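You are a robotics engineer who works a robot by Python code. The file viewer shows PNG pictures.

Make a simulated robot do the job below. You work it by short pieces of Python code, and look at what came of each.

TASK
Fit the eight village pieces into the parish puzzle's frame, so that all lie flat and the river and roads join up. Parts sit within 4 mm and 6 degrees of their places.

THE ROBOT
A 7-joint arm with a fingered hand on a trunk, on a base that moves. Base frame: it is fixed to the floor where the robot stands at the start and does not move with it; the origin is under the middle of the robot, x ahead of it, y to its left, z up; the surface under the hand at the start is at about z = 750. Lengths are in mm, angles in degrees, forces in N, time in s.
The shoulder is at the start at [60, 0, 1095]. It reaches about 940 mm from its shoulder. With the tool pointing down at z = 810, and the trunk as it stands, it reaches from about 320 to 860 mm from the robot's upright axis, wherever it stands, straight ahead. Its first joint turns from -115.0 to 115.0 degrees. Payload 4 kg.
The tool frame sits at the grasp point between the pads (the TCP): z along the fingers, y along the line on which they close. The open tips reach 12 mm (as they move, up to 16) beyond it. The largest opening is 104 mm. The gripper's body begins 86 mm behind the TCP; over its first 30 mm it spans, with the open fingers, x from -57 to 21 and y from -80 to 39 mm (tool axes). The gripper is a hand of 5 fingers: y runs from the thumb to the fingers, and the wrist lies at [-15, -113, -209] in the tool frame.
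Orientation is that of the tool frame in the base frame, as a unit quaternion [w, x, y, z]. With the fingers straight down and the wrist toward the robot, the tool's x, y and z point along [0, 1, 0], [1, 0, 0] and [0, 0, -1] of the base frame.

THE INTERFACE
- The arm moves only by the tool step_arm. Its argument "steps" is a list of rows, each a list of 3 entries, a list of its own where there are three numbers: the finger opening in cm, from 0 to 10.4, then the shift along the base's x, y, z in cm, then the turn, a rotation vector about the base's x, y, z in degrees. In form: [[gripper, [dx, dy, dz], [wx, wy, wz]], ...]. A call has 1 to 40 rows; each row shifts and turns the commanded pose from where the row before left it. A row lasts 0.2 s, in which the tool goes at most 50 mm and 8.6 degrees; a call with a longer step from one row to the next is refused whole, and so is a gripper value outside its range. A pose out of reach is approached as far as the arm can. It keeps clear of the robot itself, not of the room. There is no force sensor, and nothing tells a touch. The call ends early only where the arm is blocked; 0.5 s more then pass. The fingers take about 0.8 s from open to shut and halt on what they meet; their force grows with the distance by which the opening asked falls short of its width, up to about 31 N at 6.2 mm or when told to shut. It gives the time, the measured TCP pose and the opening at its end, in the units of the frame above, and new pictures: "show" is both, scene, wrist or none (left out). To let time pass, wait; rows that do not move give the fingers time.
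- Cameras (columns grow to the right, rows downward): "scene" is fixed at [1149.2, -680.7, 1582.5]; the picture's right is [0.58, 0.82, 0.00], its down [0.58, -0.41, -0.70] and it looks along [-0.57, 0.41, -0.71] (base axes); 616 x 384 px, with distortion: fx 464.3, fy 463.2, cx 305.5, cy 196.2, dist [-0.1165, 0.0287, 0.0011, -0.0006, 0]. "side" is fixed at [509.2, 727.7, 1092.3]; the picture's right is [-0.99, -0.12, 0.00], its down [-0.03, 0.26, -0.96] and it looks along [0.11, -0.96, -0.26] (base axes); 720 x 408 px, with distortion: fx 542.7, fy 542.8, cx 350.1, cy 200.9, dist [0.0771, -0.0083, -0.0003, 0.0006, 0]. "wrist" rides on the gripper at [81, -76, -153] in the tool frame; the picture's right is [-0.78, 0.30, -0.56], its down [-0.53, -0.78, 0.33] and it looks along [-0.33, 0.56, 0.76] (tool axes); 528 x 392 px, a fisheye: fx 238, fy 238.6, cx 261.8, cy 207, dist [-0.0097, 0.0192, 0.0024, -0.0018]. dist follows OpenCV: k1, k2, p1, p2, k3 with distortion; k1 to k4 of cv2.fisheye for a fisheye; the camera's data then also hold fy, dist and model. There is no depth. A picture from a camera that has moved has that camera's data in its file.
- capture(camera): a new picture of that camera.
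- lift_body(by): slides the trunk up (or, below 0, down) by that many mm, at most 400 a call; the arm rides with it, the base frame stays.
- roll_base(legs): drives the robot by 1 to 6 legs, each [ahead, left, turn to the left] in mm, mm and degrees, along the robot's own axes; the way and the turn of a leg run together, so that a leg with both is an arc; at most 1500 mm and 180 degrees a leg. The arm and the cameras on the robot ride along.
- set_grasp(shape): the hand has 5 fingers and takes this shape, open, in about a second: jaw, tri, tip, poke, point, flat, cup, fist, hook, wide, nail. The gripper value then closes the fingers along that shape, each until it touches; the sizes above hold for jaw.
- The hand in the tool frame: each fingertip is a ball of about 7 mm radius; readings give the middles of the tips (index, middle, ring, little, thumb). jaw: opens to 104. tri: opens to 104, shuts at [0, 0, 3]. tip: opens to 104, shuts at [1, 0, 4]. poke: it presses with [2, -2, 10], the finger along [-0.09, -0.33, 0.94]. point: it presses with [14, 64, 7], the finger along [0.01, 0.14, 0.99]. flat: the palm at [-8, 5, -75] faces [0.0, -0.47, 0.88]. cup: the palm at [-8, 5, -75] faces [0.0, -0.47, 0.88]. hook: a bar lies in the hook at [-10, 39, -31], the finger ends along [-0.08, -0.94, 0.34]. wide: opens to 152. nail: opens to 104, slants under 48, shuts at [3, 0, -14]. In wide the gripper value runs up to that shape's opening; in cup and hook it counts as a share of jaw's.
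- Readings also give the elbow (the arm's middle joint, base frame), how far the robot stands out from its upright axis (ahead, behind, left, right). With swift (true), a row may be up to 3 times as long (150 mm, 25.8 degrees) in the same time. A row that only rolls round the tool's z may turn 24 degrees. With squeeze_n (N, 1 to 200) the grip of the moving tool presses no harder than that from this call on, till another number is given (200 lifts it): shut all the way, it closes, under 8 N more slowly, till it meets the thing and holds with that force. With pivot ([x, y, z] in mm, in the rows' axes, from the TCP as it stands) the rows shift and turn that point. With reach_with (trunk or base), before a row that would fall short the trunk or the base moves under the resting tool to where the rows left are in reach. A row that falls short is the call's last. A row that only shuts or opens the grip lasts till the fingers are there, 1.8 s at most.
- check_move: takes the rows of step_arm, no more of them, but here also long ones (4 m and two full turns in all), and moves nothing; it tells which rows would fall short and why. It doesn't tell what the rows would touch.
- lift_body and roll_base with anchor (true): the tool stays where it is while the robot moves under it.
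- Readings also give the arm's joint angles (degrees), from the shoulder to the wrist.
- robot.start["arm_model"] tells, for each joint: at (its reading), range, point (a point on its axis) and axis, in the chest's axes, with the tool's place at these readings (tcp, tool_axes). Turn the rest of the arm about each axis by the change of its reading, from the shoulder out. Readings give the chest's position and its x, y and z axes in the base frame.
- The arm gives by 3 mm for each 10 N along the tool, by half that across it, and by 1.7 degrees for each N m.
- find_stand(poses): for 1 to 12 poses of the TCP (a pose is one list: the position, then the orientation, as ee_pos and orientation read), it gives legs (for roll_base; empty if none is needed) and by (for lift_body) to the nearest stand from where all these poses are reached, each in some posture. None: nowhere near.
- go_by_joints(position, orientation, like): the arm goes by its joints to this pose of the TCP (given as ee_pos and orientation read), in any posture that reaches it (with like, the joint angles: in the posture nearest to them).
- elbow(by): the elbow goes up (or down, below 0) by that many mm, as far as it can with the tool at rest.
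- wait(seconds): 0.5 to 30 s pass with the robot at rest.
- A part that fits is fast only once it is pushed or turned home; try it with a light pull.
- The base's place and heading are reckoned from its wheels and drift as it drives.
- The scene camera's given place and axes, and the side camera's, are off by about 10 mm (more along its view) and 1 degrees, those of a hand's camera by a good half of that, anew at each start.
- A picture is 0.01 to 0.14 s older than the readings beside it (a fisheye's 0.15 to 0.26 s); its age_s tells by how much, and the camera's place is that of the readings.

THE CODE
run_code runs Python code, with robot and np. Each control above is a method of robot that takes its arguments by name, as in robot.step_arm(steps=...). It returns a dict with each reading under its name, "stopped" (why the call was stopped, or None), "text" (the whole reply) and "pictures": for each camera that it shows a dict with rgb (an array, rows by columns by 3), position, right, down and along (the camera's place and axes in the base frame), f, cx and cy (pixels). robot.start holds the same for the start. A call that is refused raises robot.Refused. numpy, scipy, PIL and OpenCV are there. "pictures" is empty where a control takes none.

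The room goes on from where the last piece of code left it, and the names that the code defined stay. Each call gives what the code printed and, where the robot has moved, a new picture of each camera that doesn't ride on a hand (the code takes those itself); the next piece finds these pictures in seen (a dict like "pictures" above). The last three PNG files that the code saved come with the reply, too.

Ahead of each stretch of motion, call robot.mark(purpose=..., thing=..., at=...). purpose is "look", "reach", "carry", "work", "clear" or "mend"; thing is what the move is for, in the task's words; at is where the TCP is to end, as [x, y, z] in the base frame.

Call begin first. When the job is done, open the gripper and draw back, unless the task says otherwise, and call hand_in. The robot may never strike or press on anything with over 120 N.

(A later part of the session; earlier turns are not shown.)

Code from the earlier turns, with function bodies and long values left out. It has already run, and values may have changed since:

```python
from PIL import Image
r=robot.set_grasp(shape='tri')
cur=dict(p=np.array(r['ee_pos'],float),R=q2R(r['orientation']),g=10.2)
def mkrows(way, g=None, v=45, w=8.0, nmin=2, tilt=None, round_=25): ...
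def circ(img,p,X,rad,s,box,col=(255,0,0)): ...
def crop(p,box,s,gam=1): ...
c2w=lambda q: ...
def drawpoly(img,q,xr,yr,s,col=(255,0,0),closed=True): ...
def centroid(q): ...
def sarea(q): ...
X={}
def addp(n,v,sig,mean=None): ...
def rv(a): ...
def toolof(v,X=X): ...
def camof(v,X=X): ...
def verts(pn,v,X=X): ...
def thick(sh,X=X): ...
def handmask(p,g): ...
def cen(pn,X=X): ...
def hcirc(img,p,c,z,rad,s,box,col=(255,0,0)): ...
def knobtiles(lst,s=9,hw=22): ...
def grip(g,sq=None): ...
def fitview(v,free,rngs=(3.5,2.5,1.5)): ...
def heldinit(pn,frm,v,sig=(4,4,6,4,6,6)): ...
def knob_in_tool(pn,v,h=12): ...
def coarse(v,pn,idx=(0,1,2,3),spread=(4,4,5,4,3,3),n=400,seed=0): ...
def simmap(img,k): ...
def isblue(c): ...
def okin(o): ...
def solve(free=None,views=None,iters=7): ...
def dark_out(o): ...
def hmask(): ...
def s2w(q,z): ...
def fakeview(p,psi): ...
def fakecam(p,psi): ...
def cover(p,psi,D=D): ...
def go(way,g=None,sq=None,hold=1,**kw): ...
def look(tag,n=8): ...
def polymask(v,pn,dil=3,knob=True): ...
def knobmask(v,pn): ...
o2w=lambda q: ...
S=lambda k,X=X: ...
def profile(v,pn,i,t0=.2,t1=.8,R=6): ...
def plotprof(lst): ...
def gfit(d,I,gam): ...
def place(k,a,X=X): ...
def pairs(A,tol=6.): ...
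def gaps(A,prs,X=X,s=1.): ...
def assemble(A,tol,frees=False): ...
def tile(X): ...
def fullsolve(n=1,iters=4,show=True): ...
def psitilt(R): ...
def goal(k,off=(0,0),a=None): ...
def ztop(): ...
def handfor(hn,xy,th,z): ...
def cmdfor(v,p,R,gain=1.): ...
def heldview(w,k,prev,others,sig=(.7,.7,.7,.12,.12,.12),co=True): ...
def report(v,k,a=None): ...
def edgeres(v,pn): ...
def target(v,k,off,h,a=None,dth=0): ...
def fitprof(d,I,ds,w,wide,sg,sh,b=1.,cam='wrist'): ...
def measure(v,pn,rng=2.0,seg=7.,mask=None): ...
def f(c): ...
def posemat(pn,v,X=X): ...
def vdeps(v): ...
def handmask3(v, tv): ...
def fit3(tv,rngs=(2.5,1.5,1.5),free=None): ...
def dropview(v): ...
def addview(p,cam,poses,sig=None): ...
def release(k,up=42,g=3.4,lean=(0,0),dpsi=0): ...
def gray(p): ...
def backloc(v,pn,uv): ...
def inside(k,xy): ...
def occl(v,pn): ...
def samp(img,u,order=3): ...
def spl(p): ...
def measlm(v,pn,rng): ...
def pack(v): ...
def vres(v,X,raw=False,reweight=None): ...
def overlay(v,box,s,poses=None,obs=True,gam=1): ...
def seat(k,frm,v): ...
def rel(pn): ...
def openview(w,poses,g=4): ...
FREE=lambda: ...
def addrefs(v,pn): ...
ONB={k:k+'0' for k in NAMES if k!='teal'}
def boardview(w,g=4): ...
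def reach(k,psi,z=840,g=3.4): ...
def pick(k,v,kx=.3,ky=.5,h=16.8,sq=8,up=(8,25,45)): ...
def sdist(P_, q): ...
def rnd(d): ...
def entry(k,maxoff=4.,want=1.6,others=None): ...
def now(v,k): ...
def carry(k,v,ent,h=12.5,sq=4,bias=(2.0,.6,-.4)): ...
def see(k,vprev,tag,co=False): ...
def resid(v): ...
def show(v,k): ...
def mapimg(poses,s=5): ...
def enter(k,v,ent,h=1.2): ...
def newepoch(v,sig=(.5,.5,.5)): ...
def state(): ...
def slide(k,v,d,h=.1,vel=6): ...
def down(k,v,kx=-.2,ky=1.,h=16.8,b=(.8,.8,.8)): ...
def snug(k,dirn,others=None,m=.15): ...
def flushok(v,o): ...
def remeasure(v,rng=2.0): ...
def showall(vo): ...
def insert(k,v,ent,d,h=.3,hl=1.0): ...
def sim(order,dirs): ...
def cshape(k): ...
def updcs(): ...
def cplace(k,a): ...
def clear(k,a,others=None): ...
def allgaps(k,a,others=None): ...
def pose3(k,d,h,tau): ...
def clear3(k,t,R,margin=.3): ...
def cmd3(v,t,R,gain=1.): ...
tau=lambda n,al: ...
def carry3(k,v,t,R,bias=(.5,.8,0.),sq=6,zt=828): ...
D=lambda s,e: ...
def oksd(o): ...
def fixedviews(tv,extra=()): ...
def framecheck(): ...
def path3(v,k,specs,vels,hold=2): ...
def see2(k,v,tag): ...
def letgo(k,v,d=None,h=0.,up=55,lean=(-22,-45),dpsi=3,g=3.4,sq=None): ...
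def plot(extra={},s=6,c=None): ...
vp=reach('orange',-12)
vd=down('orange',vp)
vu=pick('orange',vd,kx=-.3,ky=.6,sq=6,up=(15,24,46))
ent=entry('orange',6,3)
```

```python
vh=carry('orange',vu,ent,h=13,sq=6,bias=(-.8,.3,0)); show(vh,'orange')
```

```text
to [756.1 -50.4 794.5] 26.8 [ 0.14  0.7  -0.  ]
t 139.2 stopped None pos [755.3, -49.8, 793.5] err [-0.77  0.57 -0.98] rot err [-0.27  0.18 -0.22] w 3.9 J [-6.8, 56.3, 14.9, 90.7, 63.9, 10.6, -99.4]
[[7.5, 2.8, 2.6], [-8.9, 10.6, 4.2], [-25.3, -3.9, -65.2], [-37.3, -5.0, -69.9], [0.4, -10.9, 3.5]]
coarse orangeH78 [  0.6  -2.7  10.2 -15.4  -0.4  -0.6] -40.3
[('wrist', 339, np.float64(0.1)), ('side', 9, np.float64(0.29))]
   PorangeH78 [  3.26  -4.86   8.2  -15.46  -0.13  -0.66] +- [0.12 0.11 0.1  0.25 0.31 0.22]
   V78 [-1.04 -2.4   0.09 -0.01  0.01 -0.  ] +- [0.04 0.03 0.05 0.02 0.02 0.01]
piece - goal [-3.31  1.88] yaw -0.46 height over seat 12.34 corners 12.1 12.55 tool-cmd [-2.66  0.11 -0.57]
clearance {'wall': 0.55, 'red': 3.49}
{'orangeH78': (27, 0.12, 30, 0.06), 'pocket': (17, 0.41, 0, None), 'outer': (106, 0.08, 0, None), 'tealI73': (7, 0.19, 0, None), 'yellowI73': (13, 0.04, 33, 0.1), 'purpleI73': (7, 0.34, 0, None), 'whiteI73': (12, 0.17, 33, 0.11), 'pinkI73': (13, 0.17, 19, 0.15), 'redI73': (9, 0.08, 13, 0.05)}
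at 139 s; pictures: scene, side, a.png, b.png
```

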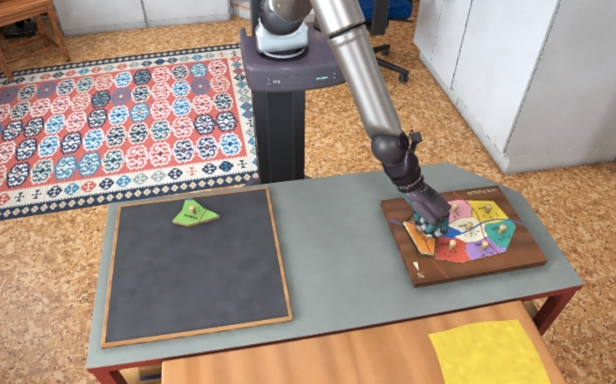

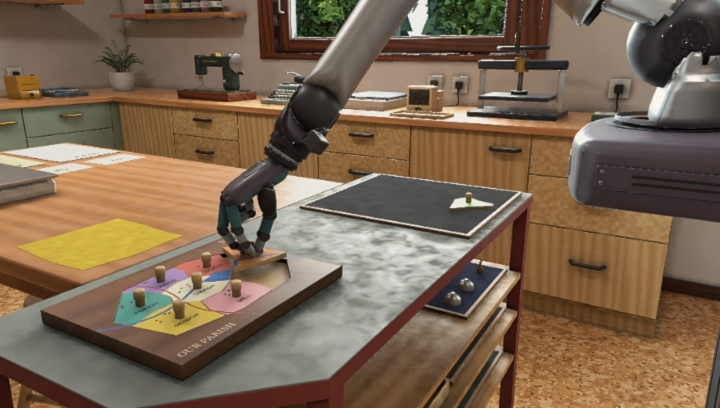

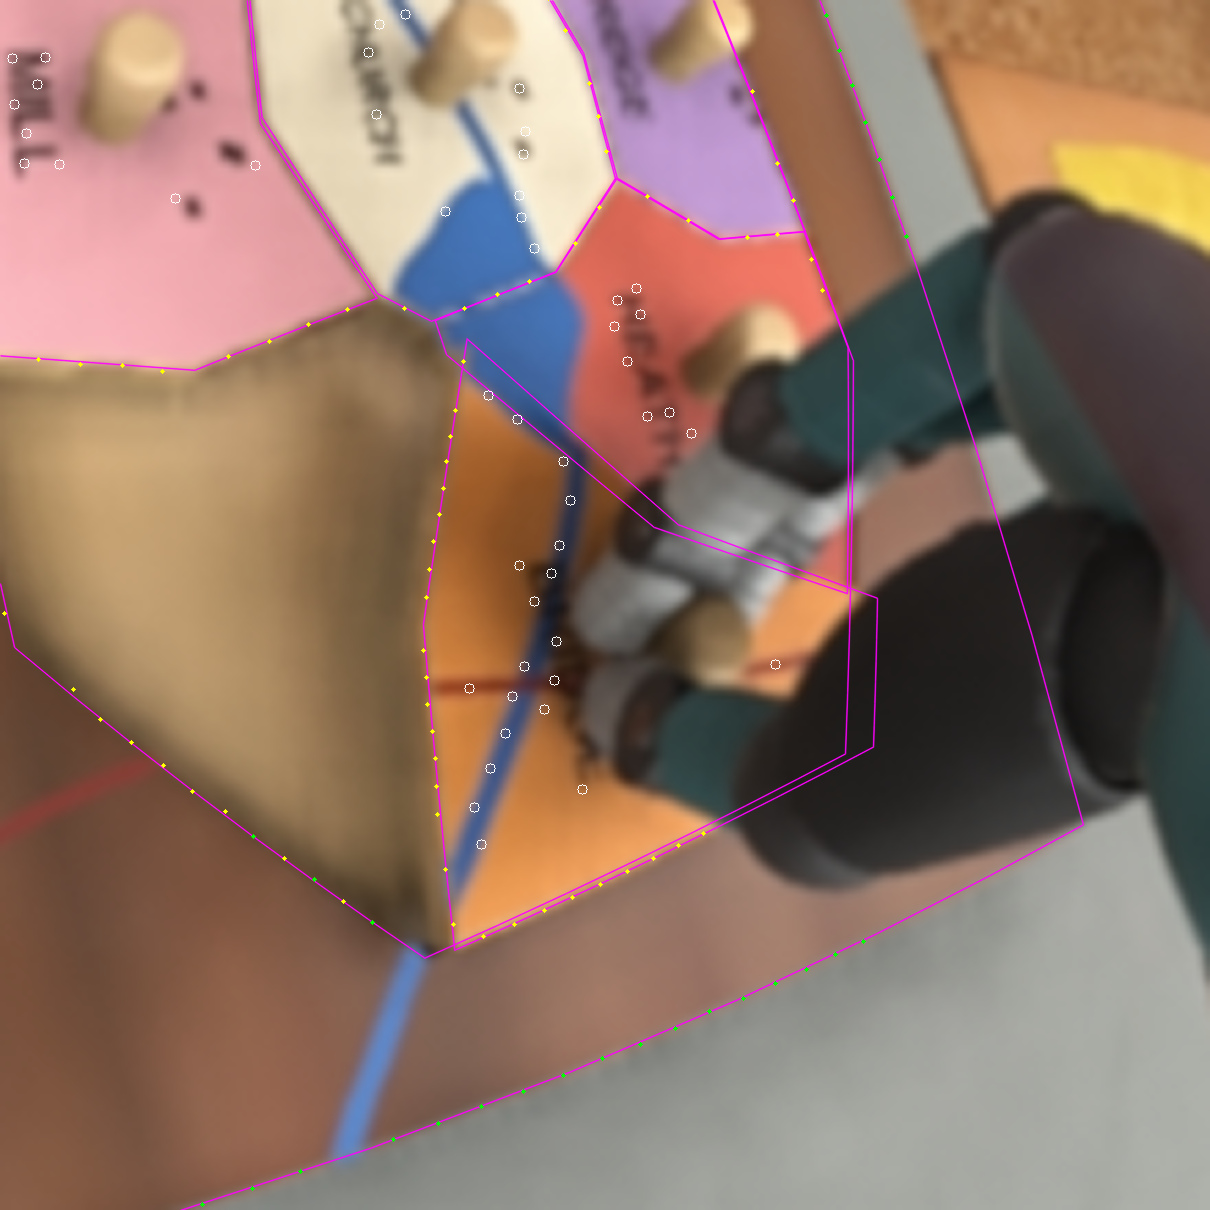

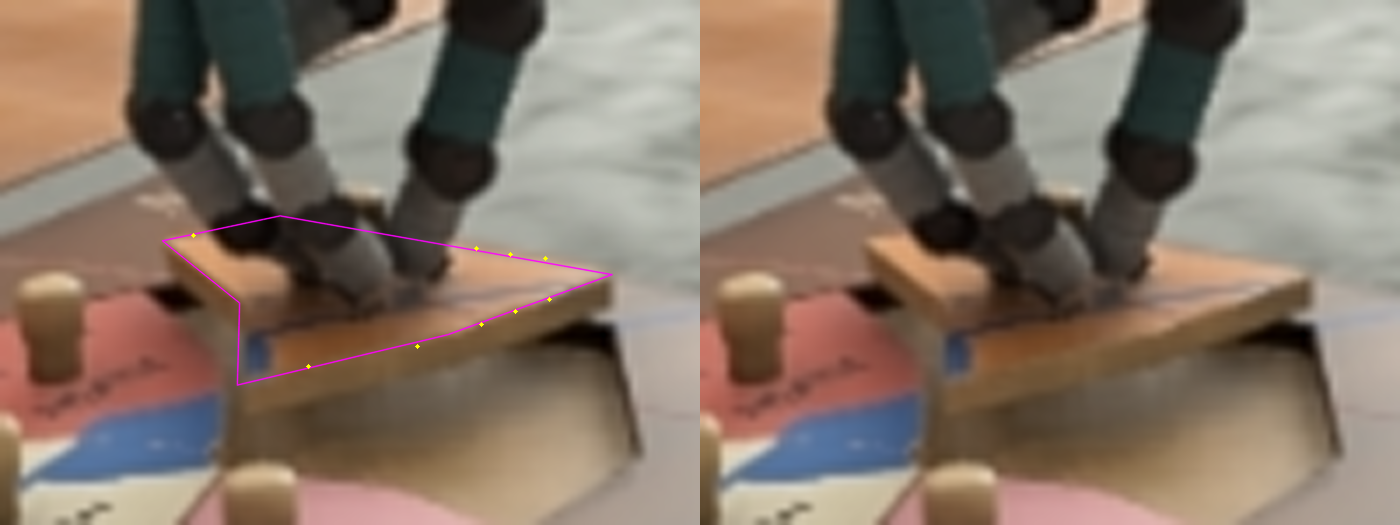

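```python
d=snug('orange',(.75,-.65),m=0.1)
ent=np.array([-1.3,2.3,0.3])
print(rnd(clear('orange',X['Aorange']+ent)))
vs_=insert('orange',vh,ent,np.array([1.2,0.,.3]),h=-.1,hl=.8); show(vs_,'orange')
```

```text
snug [1.45 0.08 0.08] {'wall': 0.1, 'red': 0.1}
{'wall': 2.3, 'white': 7.25, 'red': 2.09}
move [  1.9    0.36 -11.57] 0.76 then [ 2.51 -2.29 -0.9 ]
t 140.9 stopped None pos [760.1, -51.2, 782.2] err [-0.38  1.1   0.19] rot err [ 0.07 -0.02 -0.06] w 4.5 J [-5.5, 58.7, 16.4, 89.0, 63.4, 10.3, -101.4]
[('wrist', 348, np.float64(0.11)), ('side', 10, np.float64(0.2))]
   PorangeH80 [  2.54  -4.93   6.78 -16.06  -1.24  -1.18] +- [0.11 0.1  0.1  0.25 0.35 0.23]
   V80 [-1.96 -0.28  1.55 -0.1   0.05 -0.03] +- [0.03 0.02 0.05 0.02 0.02 0.01]
piece - goal [ 0.79 -0.36] yaw -0.88 height over seat -0.06 corners -1.03 1.25 tool-cmd [-2.52  0.09  0.06]
clearance {'wall': -0.1, 'red': -0.01}
{'orangeH80': (30, 0.31, 30, 0.06), 'pocket': (18, 0.4, 0, None), 'outer': (110, 0.07, 0, None), 'tealI73': (7, 0.25, 0, None), 'yellowI73': (13, 0.06, 31, 0.09), 'purpleI73': (7, 0.12, 0, None), 'whiteI73': (13, 0.23, 29, 0.1), 'pinkI73': (17, 0.25, 20, 0.15), 'redI73': (10, 0.14, 13, 0.1)}
[('wrist', 347, np.float64(0.11)), ('side', 10, np.float64(0.14))]
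   PorangeH80 [  2.51  -4.91   6.77 -16.01  -1.21  -1.15] +- [0.12 0.1  0.11 0.26 0.35 0.24]
   V80 [-2.   -0.29  1.49 -0.09  0.02 -0.02] +- [0.04 0.05 0.11 0.03 0.03 0.02]
   PtealI80 [ 8.5507e+02  1.1219e+02 -2.3830e+01  1.0000e-02 -0.0000e+00 -0.0000e+00] +- [0.36 0.37 0.45 0.08 0.05 0.05]
   PyellowI80 [ 7.8935e+02  1.3568e+02 -6.9200e+01 -3.0000e-02 -1.0000e-02  0.0000e+00] +- [0.1  0.1  0.15 0.08 0.05 0.05]
   PpurpleI80 [860.75  36.32 -39.7   -0.    -0.     0.  ] +- [0.36 0.32 0.4  0.08 0.05 0.05]
   PwhiteI80 [ 8.0175e+02  5.1730e+01 -1.0450e+02  0.0000e+00 -1.0000e-02 -1.0000e-02] +- [0.11 0.09 0.09 0.08 0.05 0.05]
   PpinkI80 [ 7.3927e+02  7.0320e+01  1.2092e+02  3.0000e-02  2.0000e-02 -1.0000e-02] +- [0.08 0.09 0.15 0.08 0.05 0.05]
   PredI80 [ 8.1691e+02 -2.2140e+01  9.5630e+01 -1.0000e-02 -0.0000e+00  0.0000e+00] +- [0.15 0.09 0.3  0.08 0.05 0.05]
piece - goal [ 0.71 -0.36] yaw -0.88 height over seat -0.07 corners -1.04 1.22 tool-cmd [-2.57  0.08 -0.  ]
clearance {'wall': -0.04, 'red': 0.05}
teal [0.06 1.1  0.36] +- [0.36 0.37 0.45] {'wall': -0.16, 'yellow': 0.15, 'purple': -0.3, 'white': 0.11}
yellow [-0.08  0.08  0.41] +- [0.1  0.1  0.15] {'wall': 0.33, 'teal': 0.15, 'white': -0.63, 'pink': 0.31}
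purple [0.43 1.94 0.4 ] +- [0.36 0.32 0.4 ] {'wall': -0.14, 'teal': -0.3, 'white': 0.37, 'red': 0.07}
white [0.27 1.25 0.26] +- [0.11 0.09 0.09] {'wall': 46.07, 'teal': 0.11, 'yellow': -0.63, 'purple': 0.37, 'pink': 0.64, 'red': -0.2}
pink [-0.37  0.2   0.46] +- [0.08 0.09 0.15] {'wall': -0.01, 'yellow': 0.31, 'white': 0.64}
red [0.83 2.07 0.56] +- [0.15 0.09 0.3 ] {'wall': 0.78, 'purple': 0.07, 'white': -0.2}
at 141 s; pictures: scene, side, a.png, b.png
```

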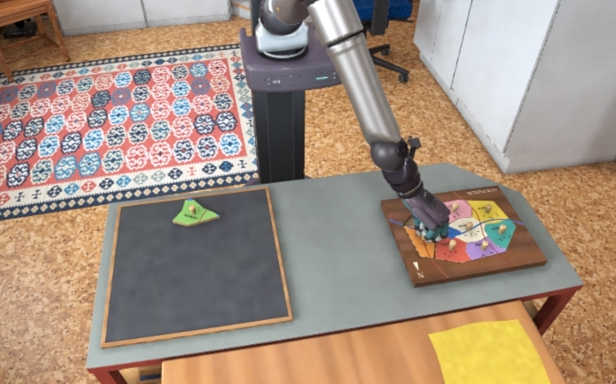

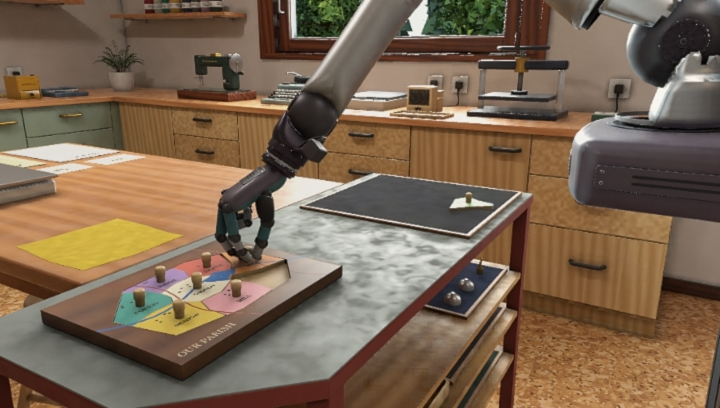

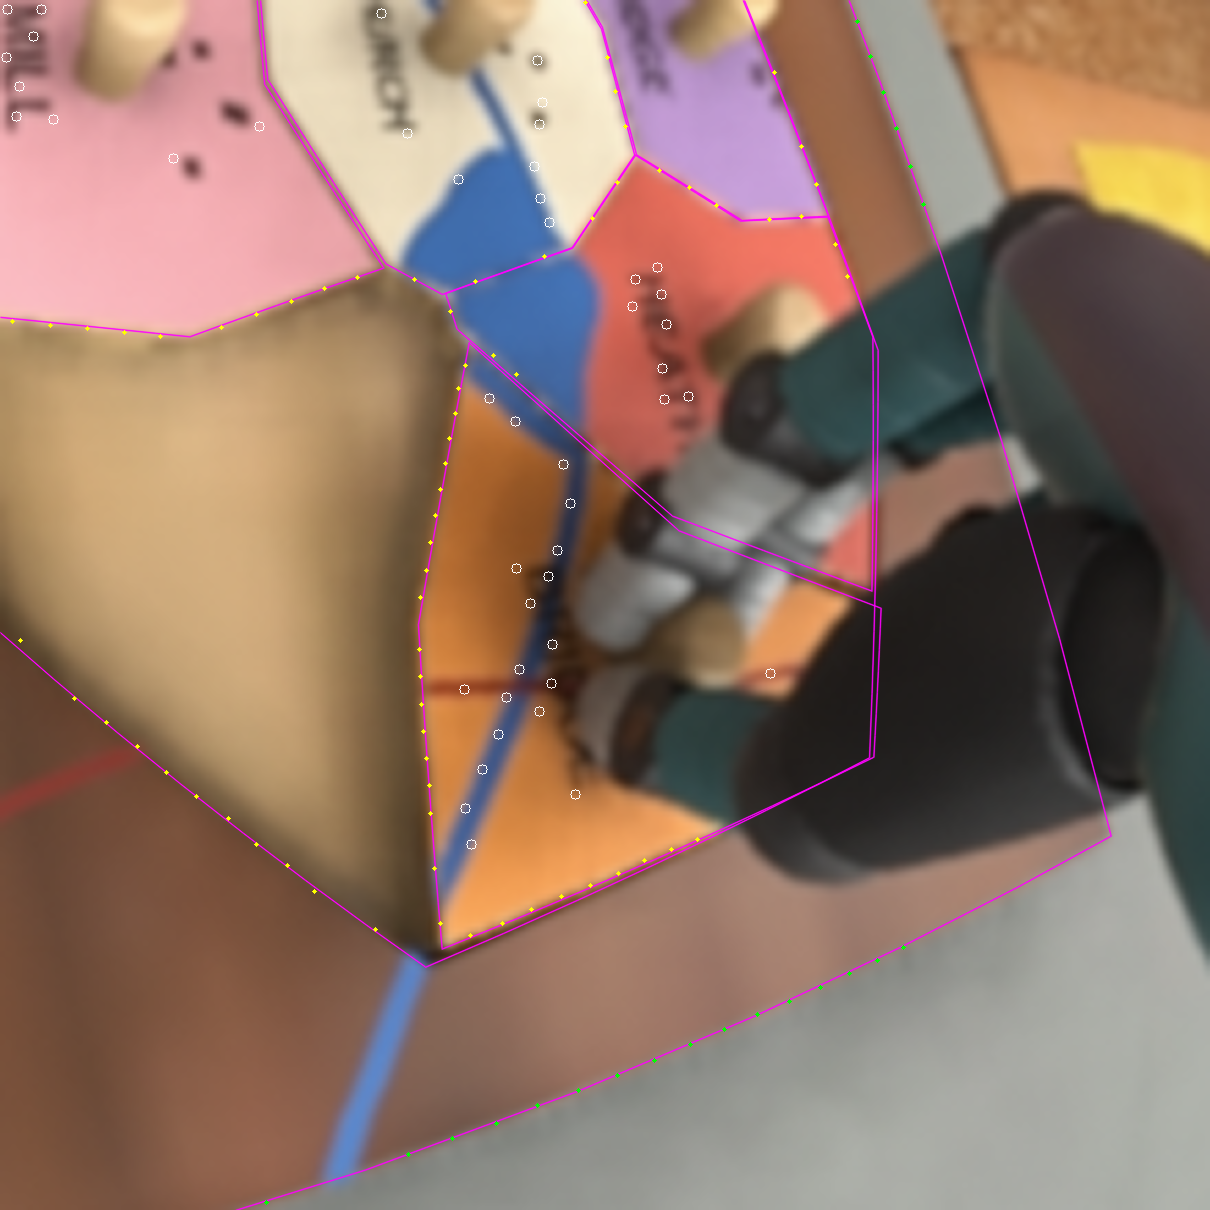

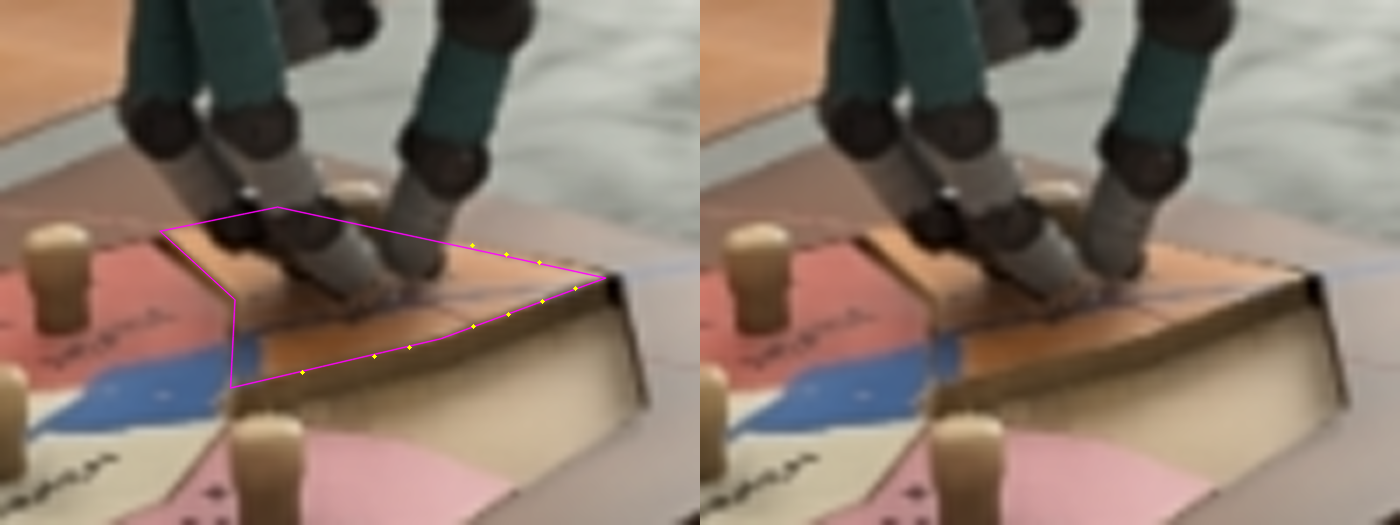

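```python
vo=letgo('orange',vs_,(1.4,0.0,0.2),h=-.4,lean=(-32,-34),dpsi=8,sq=3); showall(vo)
```

```text
move [ 0.95  0.11 -0.21] 1.09
t 141.7 stopped None pos [761.0, -52.9, 783.5] err [-0.43 -0.71  1.7 ] rot err [-0.07  0.2  -0.22] w 5.8 J [-6.4, 58.7, 14.9, 88.3, 62.5, 12.0, -100.5]
t 144.3 stopped None pos [728.7, -85.7, 836.0] err [-0.73  0.49 -0.8 ] rot err [-0.2   0.1  -0.12] w 34.5 J [-3.0, 49.5, 11.1, 93.7, 57.9, 23.5, -103.2]
[('wrist', 216, np.float64(0.1)), ('side', 38, np.float64(0.25))]
   V82 [-2.03 -1.9   0.74 -0.05  0.07 -0.04] +- [0.08 0.09 0.24 0.04 0.05 0.03]
   PtealI82 [855.05 112.11 -23.69   0.    -0.    -0.  ] +- [0.44 0.57 0.59 0.08 0.05 0.05]
   PyellowI82 [ 7.8954e+02  1.3570e+02 -6.9230e+01  1.0000e-02 -0.0000e+00 -0.0000e+00] +- [0.36 0.4  0.56 0.08 0.05 0.05]
   PpurpleI82 [860.79  36.67 -39.6    0.    -0.     0.  ] +- [0.41 0.47 0.54 0.08 0.05 0.05]
   PwhiteI82 [ 8.0171e+02  5.1500e+01 -1.0490e+02 -0.0000e+00  1.0000e-02 -0.0000e+00] +- [0.23 0.19 0.4  0.08 0.05 0.05]
   PpinkI82 [ 7.3926e+02  7.0150e+01  1.2078e+02  3.0000e-02  1.0000e-02 -1.0000e-02] +- [0.13 0.14 0.28 0.08 0.05 0.05]
   PredI82 [816.91 -21.9   96.     0.     0.     0.  ] +- [0.25 0.16 0.44 0.08 0.05 0.05]
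   PorangeI82 [ 7.6298e+02 -5.5460e+01  3.5560e+01  1.0000e-02  1.0000e-02 -1.0000e-02] +- [0.15 0.08 0.09 0.08 0.05 0.05]
{'pocket': (13, 0.7, 0, None), 'outer': (78, 0.07, 0, None), 'tealI82': (6, 0.13, 0, None), 'yellowI82': (10, 0.07, 0, None), 'purpleI82': (7, 0.05, 0, None), 'whiteI82': (9, 0.08, 6, 0.04), 'pinkI82': (14, 0.26, 12, 0.15), 'redI82': (8, 0.11, 8, 0.27), 'orangeI82': (11, 0.18, 34, 0.05)}
teal [0.04 1.02 0.5 ] +- [0.44 0.57 0.59] {'wall': -0.07, 'yellow': -0.02, 'purple': -0.71, 'white': 0.26}
yellow [0.11 0.09 0.37] +- [0.36 0.4  0.56] {'wall': 0.5, 'teal': -0.02, 'white': -0.51, 'pink': 0.53}
purple [0.47 2.29 0.5 ] +- [0.41 0.47 0.54] {'wall': -0.28, 'teal': -0.71, 'white': 0.12, 'red': 0.04}
white [ 0.23  1.02 -0.14] +- [0.23 0.19 0.4 ] {'wall': 45.98, 'teal': 0.26, 'yellow': -0.51, 'purple': 0.12, 'pink': 0.57, 'red': -0.76}
pink [-0.38  0.03  0.32] +- [0.13 0.14 0.28] {'wall': 0.17, 'yellow': 0.53, 'white': 0.57}
red [0.84 2.31 0.93] +- [0.25 0.16 0.44] {'wall': 0.86, 'purple': 0.04, 'white': -0.76, 'orange': 0.41}
orange [ 1.41 -0.4   0.4 ] +- [0.15 0.08 0.09] {'wall': -0.25, 'red': 0.41}
at 144 s; pictures: scene, side, a.png, b.png
```

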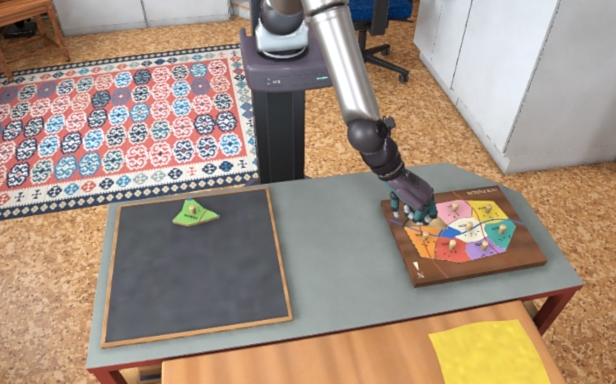

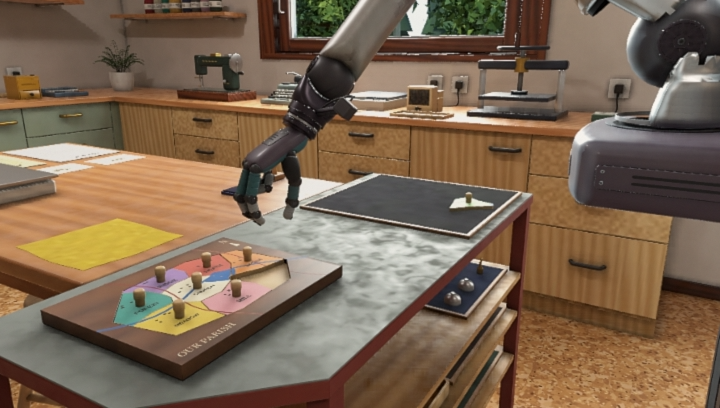

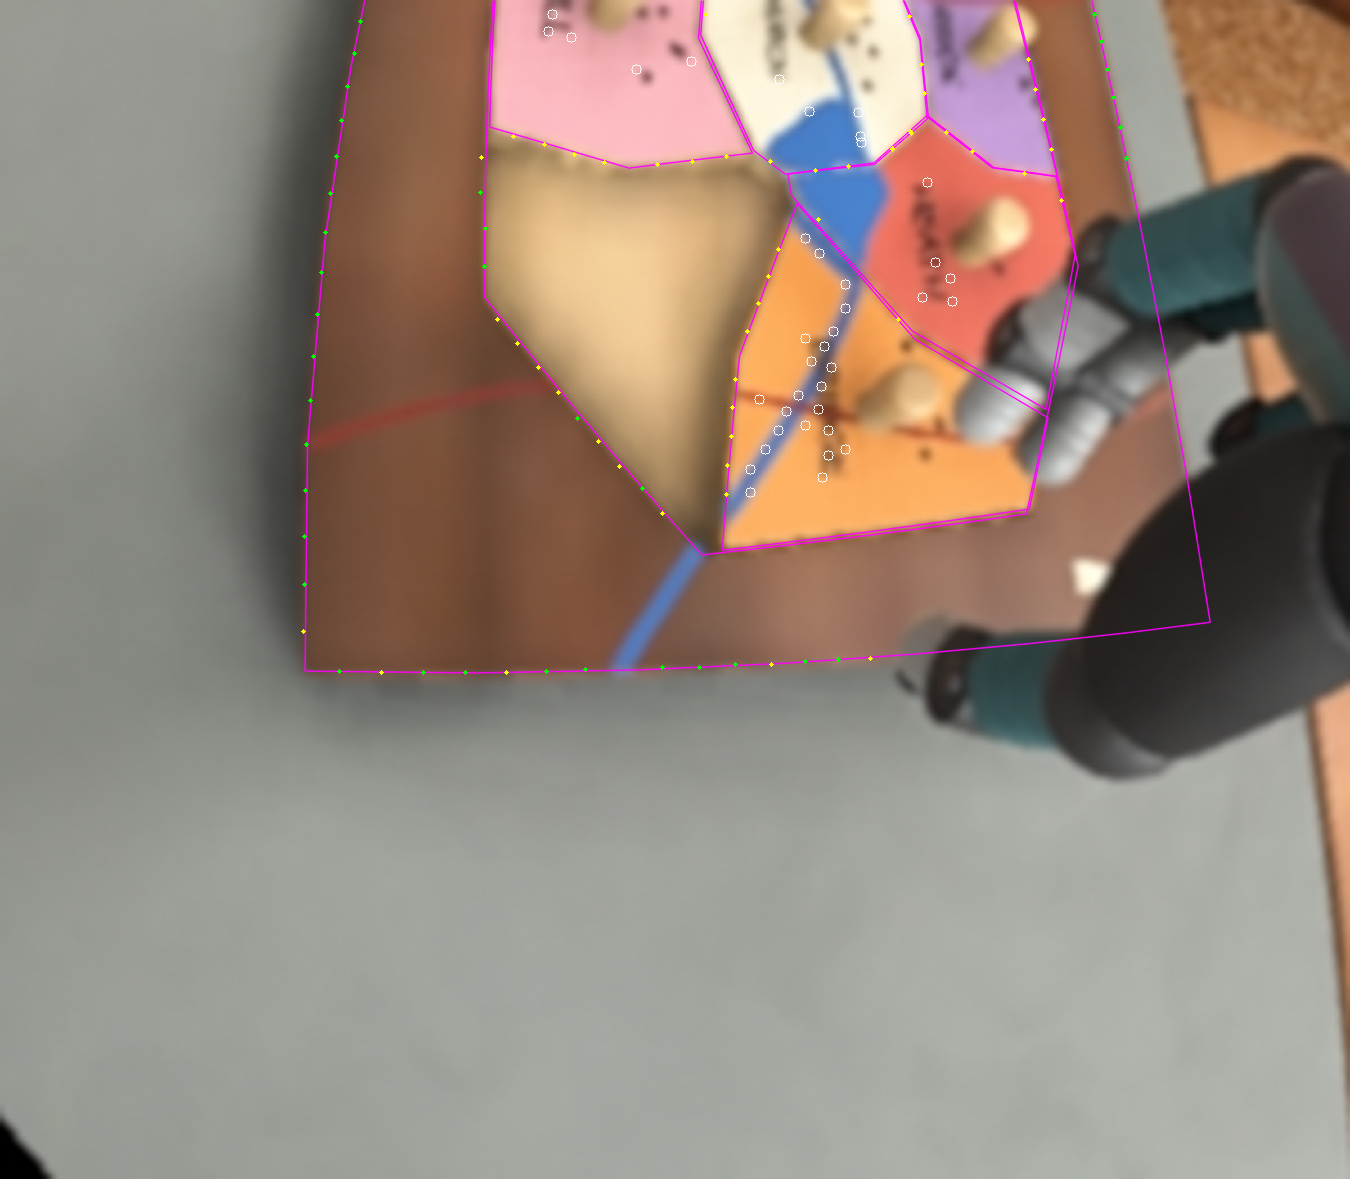

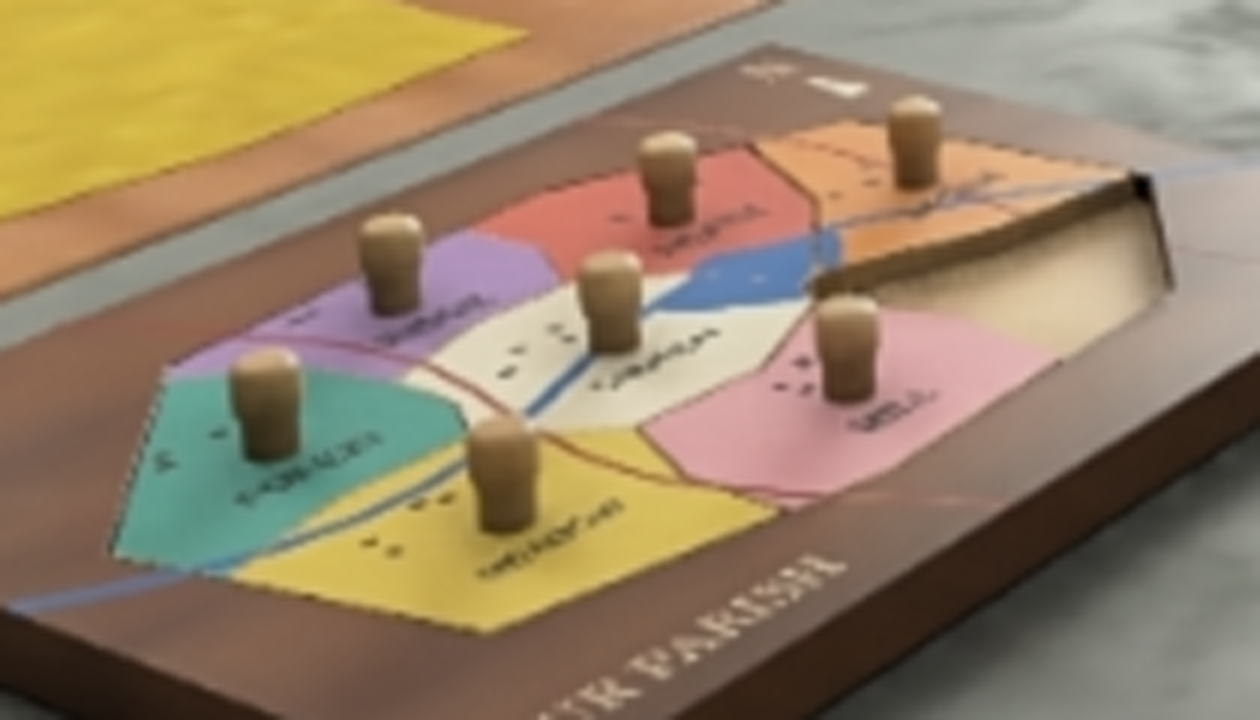

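```python
framecheck()
e=entry('green',3,3); dg=snug('green',(-.6,.8),m=0.)
c=cen(ONB['green']); xy,th=goal('green'); ng=np.array([-.75,.66])
c0=dict(cur)
for ps in (70,85,95,105):
    cur.update(c0)
    steps=[]
    for way,tl in [([((c[0],c[1],840),ps)],(0,0,0)),([((c[0],c[1],779),ps)],(0,0,0)),([((c[0],c[1],828),ps)],(0,0,0)),([((xy[0],xy[1],828),ps-150)],np.r_[tau(ng,5),0]),([((xy[0],xy[1],781),ps-150)],(0,0,0))]:
        rr,new=mkrows(way,tilt=tl,v=70,w=20); steps+=rr; cur.update(new)
    t=robot.check_move(steps=steps[:40]); print(ps,len(steps),t['text'][:400])
cur.update(c0)
for h,dd in [(14,(1.4,-2.2,0)),(6.8,(1.4,-2.2,0)),(6.8,dg),(5,dg)]:
    print(h,dd,clear3('green',*pose3('green',dd,h,tau(ng,4.5))))
```

```text
side {0: (26, -0.03), 1: (16, 0.22), 2: (27, -0.01), 3: (21, -0.06)}
scene {0: (10, -0.19), 1: (12, -0.15), 2: (19, -0.07), 3: (11, -0.09)}
frame shift [0.03 0.07 0.01] [0.04 0.04 0.02]
entry [-0.27 -0.09  0.  ] {'wall': 0.53, 'white': 1.56, 'pink': 0.59, 'red': 0.54, 'orange': 1.61} nominal {'wall': 0.81, 'white': 1.29, 'pink': 0.44, 'red': 0.32, 'orange': 1.5}
snug [-0.81  0.57  0.02] {'wall': 0.0, 'white': 1.63, 'pink': -0.0, 'red': 1.28, 'orange': 2.48}
70 25 every row is in reach
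fingertips at the last pose, as now bent (base frame): [[731.0, -26.0, 777.0], [715.0, -29.0, 777.0], [693.0, -2.0, 836.0], [682.0, -2.0, 843.0], [714.0, 21.0, 778.0]]
85 25 every row is in reach
fingertips at the last pose, as now bent (base frame): [[736.0, -22.0, 777.0], [722.0, -29.0, 777.0], [693.0, -8.0, 836.0], [683.0, -12.0, 843.0], [708.0, 19.0, 778.0]]
95 25 every row is in reach
fingertips at the last pose, as now bent (base frame): [[739.0, -19.0, 777.0], [726.0, -28.0, 777.0], [694.0, -13.0, 836.0], [685.0, -18.0, 843.0], [704.0, 16.0, 778.0]]
105 25 every row is in reach
fingertips at the last pose, as now bent (base frame): [[741.0, -15.0, 777.0], [730.0, -27.0, 777.0], [696.0, -17.0, 836.0], [688.0, -24.0, 843.0], [701.0, 14.0, 778.0]]
14 (1.4, -2.2, 0) {'wall': (None, 'over 8.5', 'depth -8.6'), 'white': (None, '', 'depth -8.0'), 'pink': (None, '', 'depth -2.4'), 'red': (None, 'over 8.2', 'depth -8.4'), 'orange': (None, 'over 8.2', 'depth -8.6'), 'bottom over floor': (10.3, 16.6)}
6.8 (1.4, -2.2, 0) {'wall': (1.7, 'over 1.3', 'depth -1.4'), 'white': (1.66, '', 'depth -0.8'), 'pink': (1.59, '', 'depth 4.8'), 'red': (8.02, 'over 1.0', 'depth -1.2'), 'orange': (13.92, 'over 1.0', 'depth -1.4'), 'bottom over floor': (3.1, 9.4)}
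6.8 [-0.81379024  0.57402327  0.01928419] {'wall': (0.38, '', 'depth 3.7'), 'white': (1.91, '', 'depth -1.1'), 'pink': (0.27, '', 'depth 2.0'), 'red': (11.53, '', 'depth -1.2'), 'orange': (17.28, '', 'depth -1.4'), 'bottom over floor': (3.1, 9.4)}
5 [-0.81379024  0.57402327  0.01928419] {'wall': (0.25, '', 'depth 5.5'), 'white': (1.5, '', 'depth 0.7'), 'pink': (0.19, '', 'depth 3.8'), 'red': (0.79, '', 'depth 0.6'), 'orange': (1.96, '', 'depth 0.4'), 'bottom over floor': (1.3, 7.6)}
at 144 s; pictures: scene, side
```

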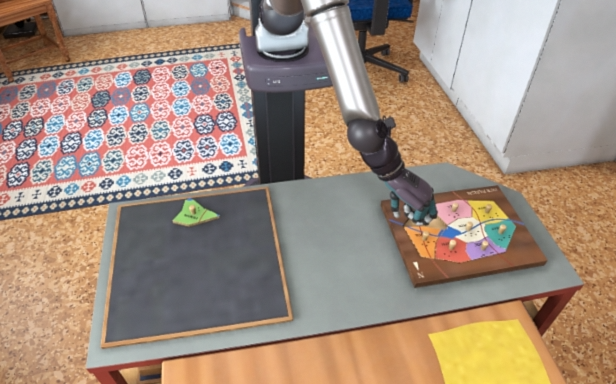

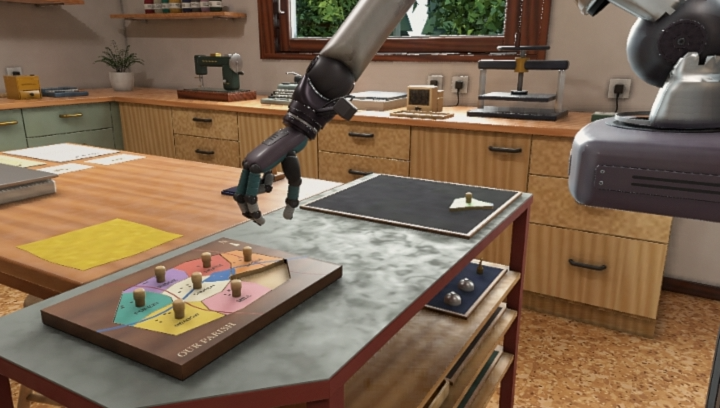

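```python
vp=reach('green',85); resid(vp); print(r['elbow'] if 'elbow' in r else r.keys())
Image.fromarray(overlay(vp,(130,130,370,370),5)).save('a.png')
```

```text
t 148.1 stopped None pos [391.2, -454.5, 840.4] err [ 1.59 -0.57  0.4 ] rot err [ 0.01  0.23 -0.04] w 34.5 J [42.0, 56.7, -2.0, 75.6, 18.0, 81.9, -160.5]
green_pre n 51 med 0.068
   V84 [-1.33 -0.42 -0.53  0.02 -0.05 -0.1 ] +- [0.15 0.15 0.21 0.11 0.1  0.06]
{'green0': (51, 0.07)}
knob in tool [-0.68  2.37 64.71]
{'green0': (25, 0.06, 26, 0.1)}
[298.8, -328.7, 1287.9]
at 148 s; pictures: scene, side, a.png
```

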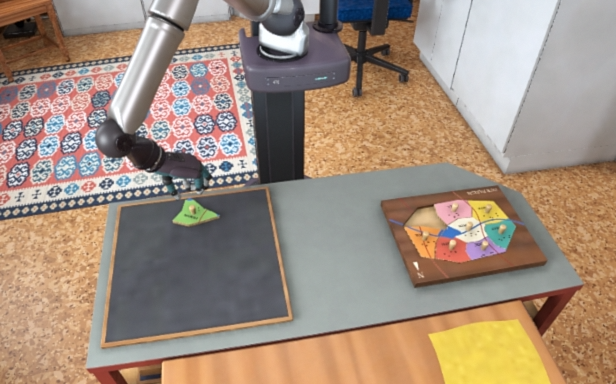

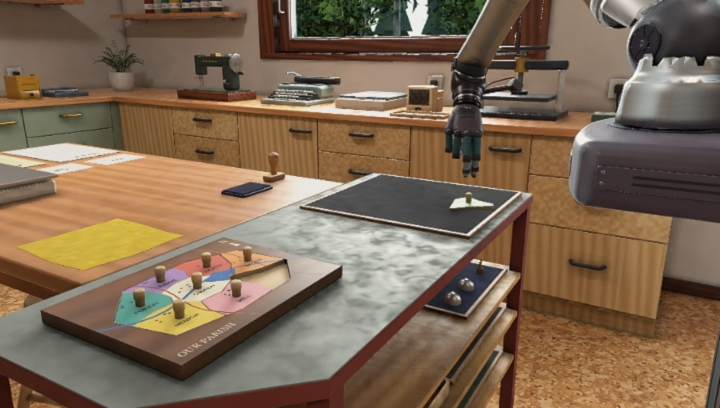

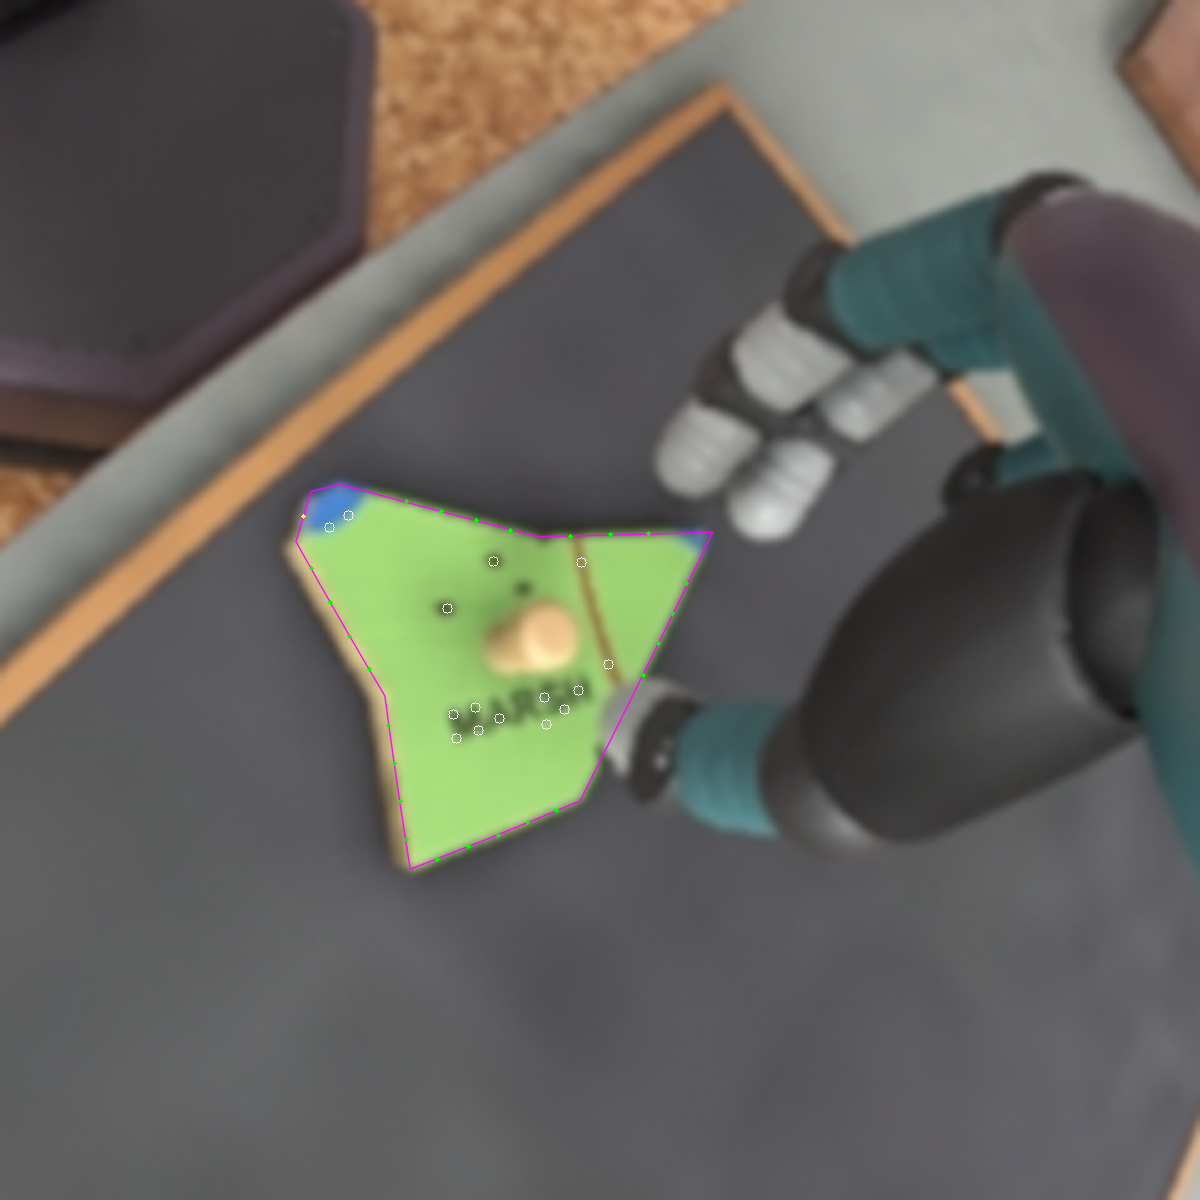

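```python
addrefs(vp,'green0'); fullsolve(1); updcs()
vd=down('green',vp); resid(vd)
Image.fromarray(overlay(vd,(130,130,370,370),5)).save('a.png')
```

```text
zb [762.72] [0.27]
zf [765.52] [0.27]
gap [0.53 0.82] [0.13 0.13]
Cwrist [ 6.91 -8.48 -1.57  0.05  0.13  0.22] [0.14 0.14 0.23 0.02 0.02 0.03]
Ppocket [7.8905e+02 3.8870e+01 1.5000e-01] [0.91 0.91 0.37]
t 149.5 stopped None pos [389.9, -453.2, 779.4] err [0.53 0.36 0.07] rot err [ 0.01  0.23 -0.16] w 34.5 J [42.5, 63.6, -1.2, 74.1, 17.8, 76.6, -161.7]
green_down n 32 med 0.037
   V85 [-0.36  0.11  0.69  0.04 -0.03  0.  ] +- [0.08 0.09 0.17 0.1  0.1  0.07]
{'green0': (32, 0.04)}
knob in tool [-0.57 -0.08  5.28]
{'green0': (19, 0.04, 13, 0.04)}
at 150 s; pictures: scene, side, a.png
```

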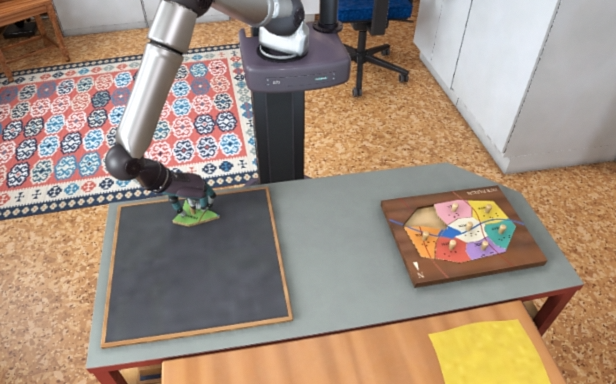

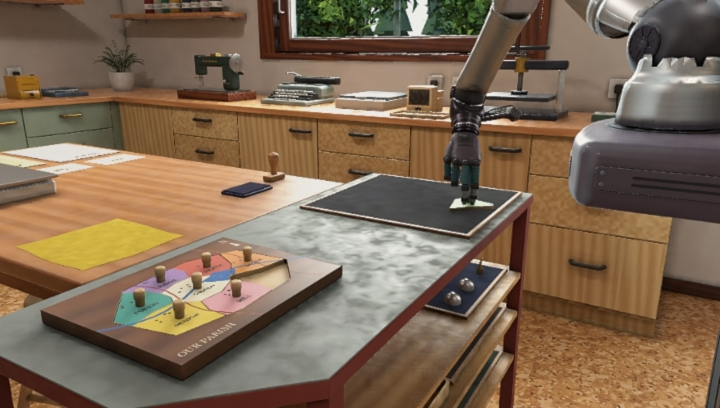

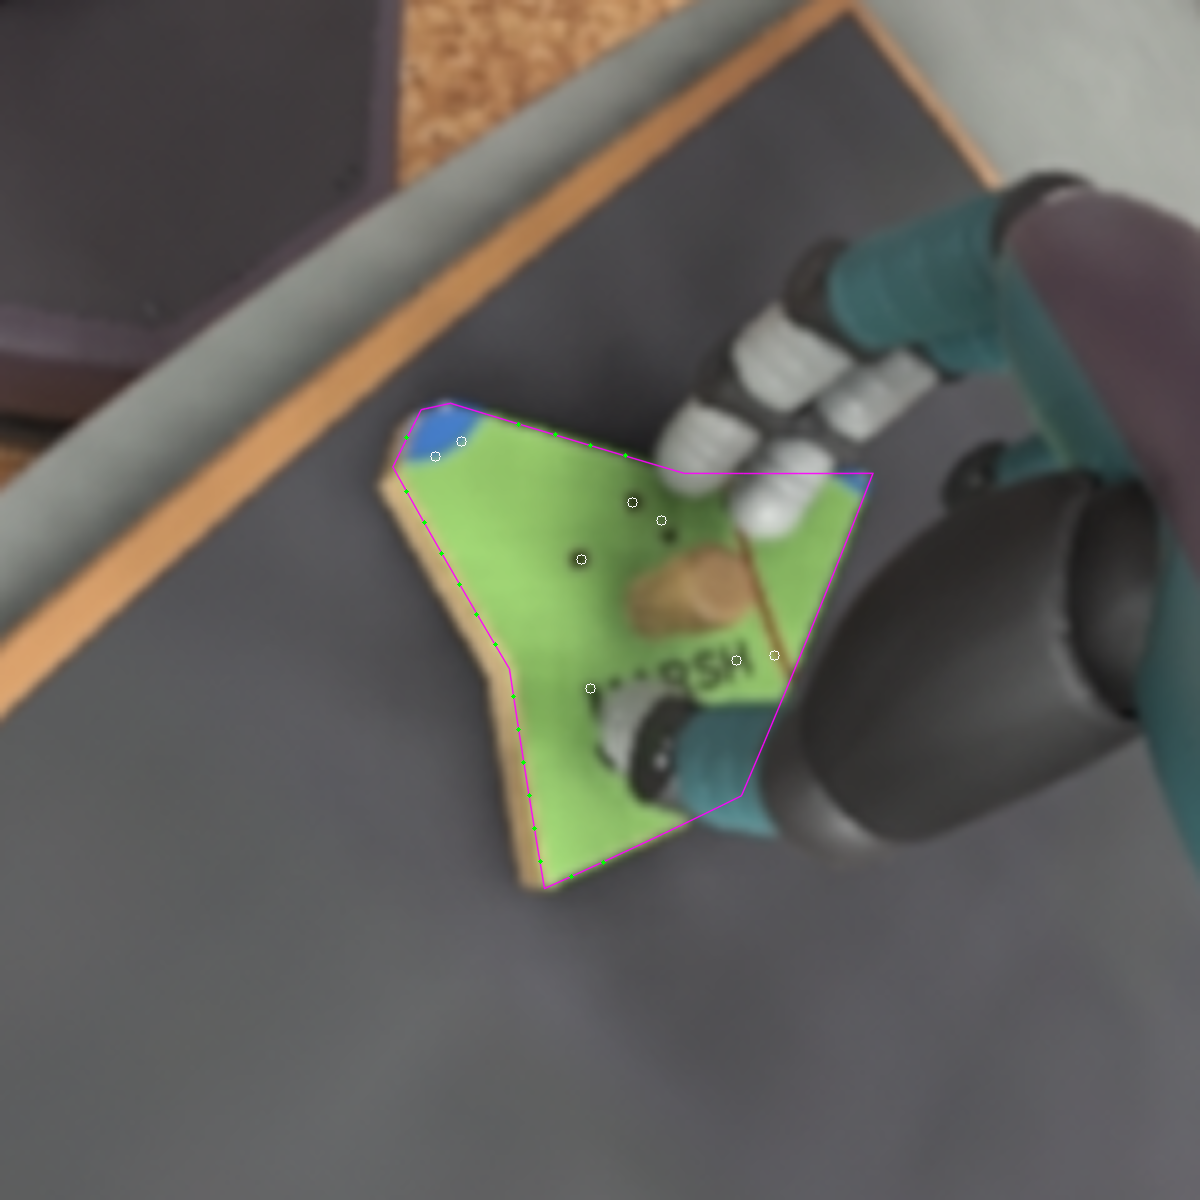

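```python
vu=pick('green',vd,kx=-.4,ky=.4,sq=6,up=(16,22,46)); resid(vu)
Image.fromarray(overlay(vu,(130,130,370,370),5)).save('a.png')
```

```text
t 151.7 stopped None pos [390.1, -452.5, 779.1] err [0.6  1.56 0.25] rot err [ 0.01  0.23 -0.16] w 3.3 J [42.5, 63.9, -1.2, 73.8, 17.8, 76.7, -161.7]
[ 0.13 -0.5  -0.48] [[8.9, 8.8, 4.2], [-8.1, 7.0, 2.9], [-24.3, -7.2, -60.6], [-35.6, -6.8, -67.1], [0.2, -10.6, 2.4]]
t 153.2 stopped None pos [406.6, -430.9, 825.3] err [1.1  1.16 0.45] rot err [-0.11  0.12 -0.16] w 3.3 J [40.0, 56.6, -1.2, 79.2, 19.0, 77.9, -159.5]
[[8.9, 8.8, 4.2], [-8.1, 7.0, 2.9], [-25.3, -5.3, -65.2], [-36.8, -5.4, -70.0], [0.2, -10.6, 2.4]]
coarse greenH86 [  1.6  -0.9 -82.1 -16.    0.    0. ] -71.9
green_up n 42 med 0.039
   PgreenH86 [  1.37   0.37 -81.86 -15.23  -1.59   0.32] +- [0.08 0.08 0.13 0.15 0.32 0.23]
{'greenH86': (34, 0.04, 8, 0.06)}
at 153 s; pictures: scene, side, a.png
```

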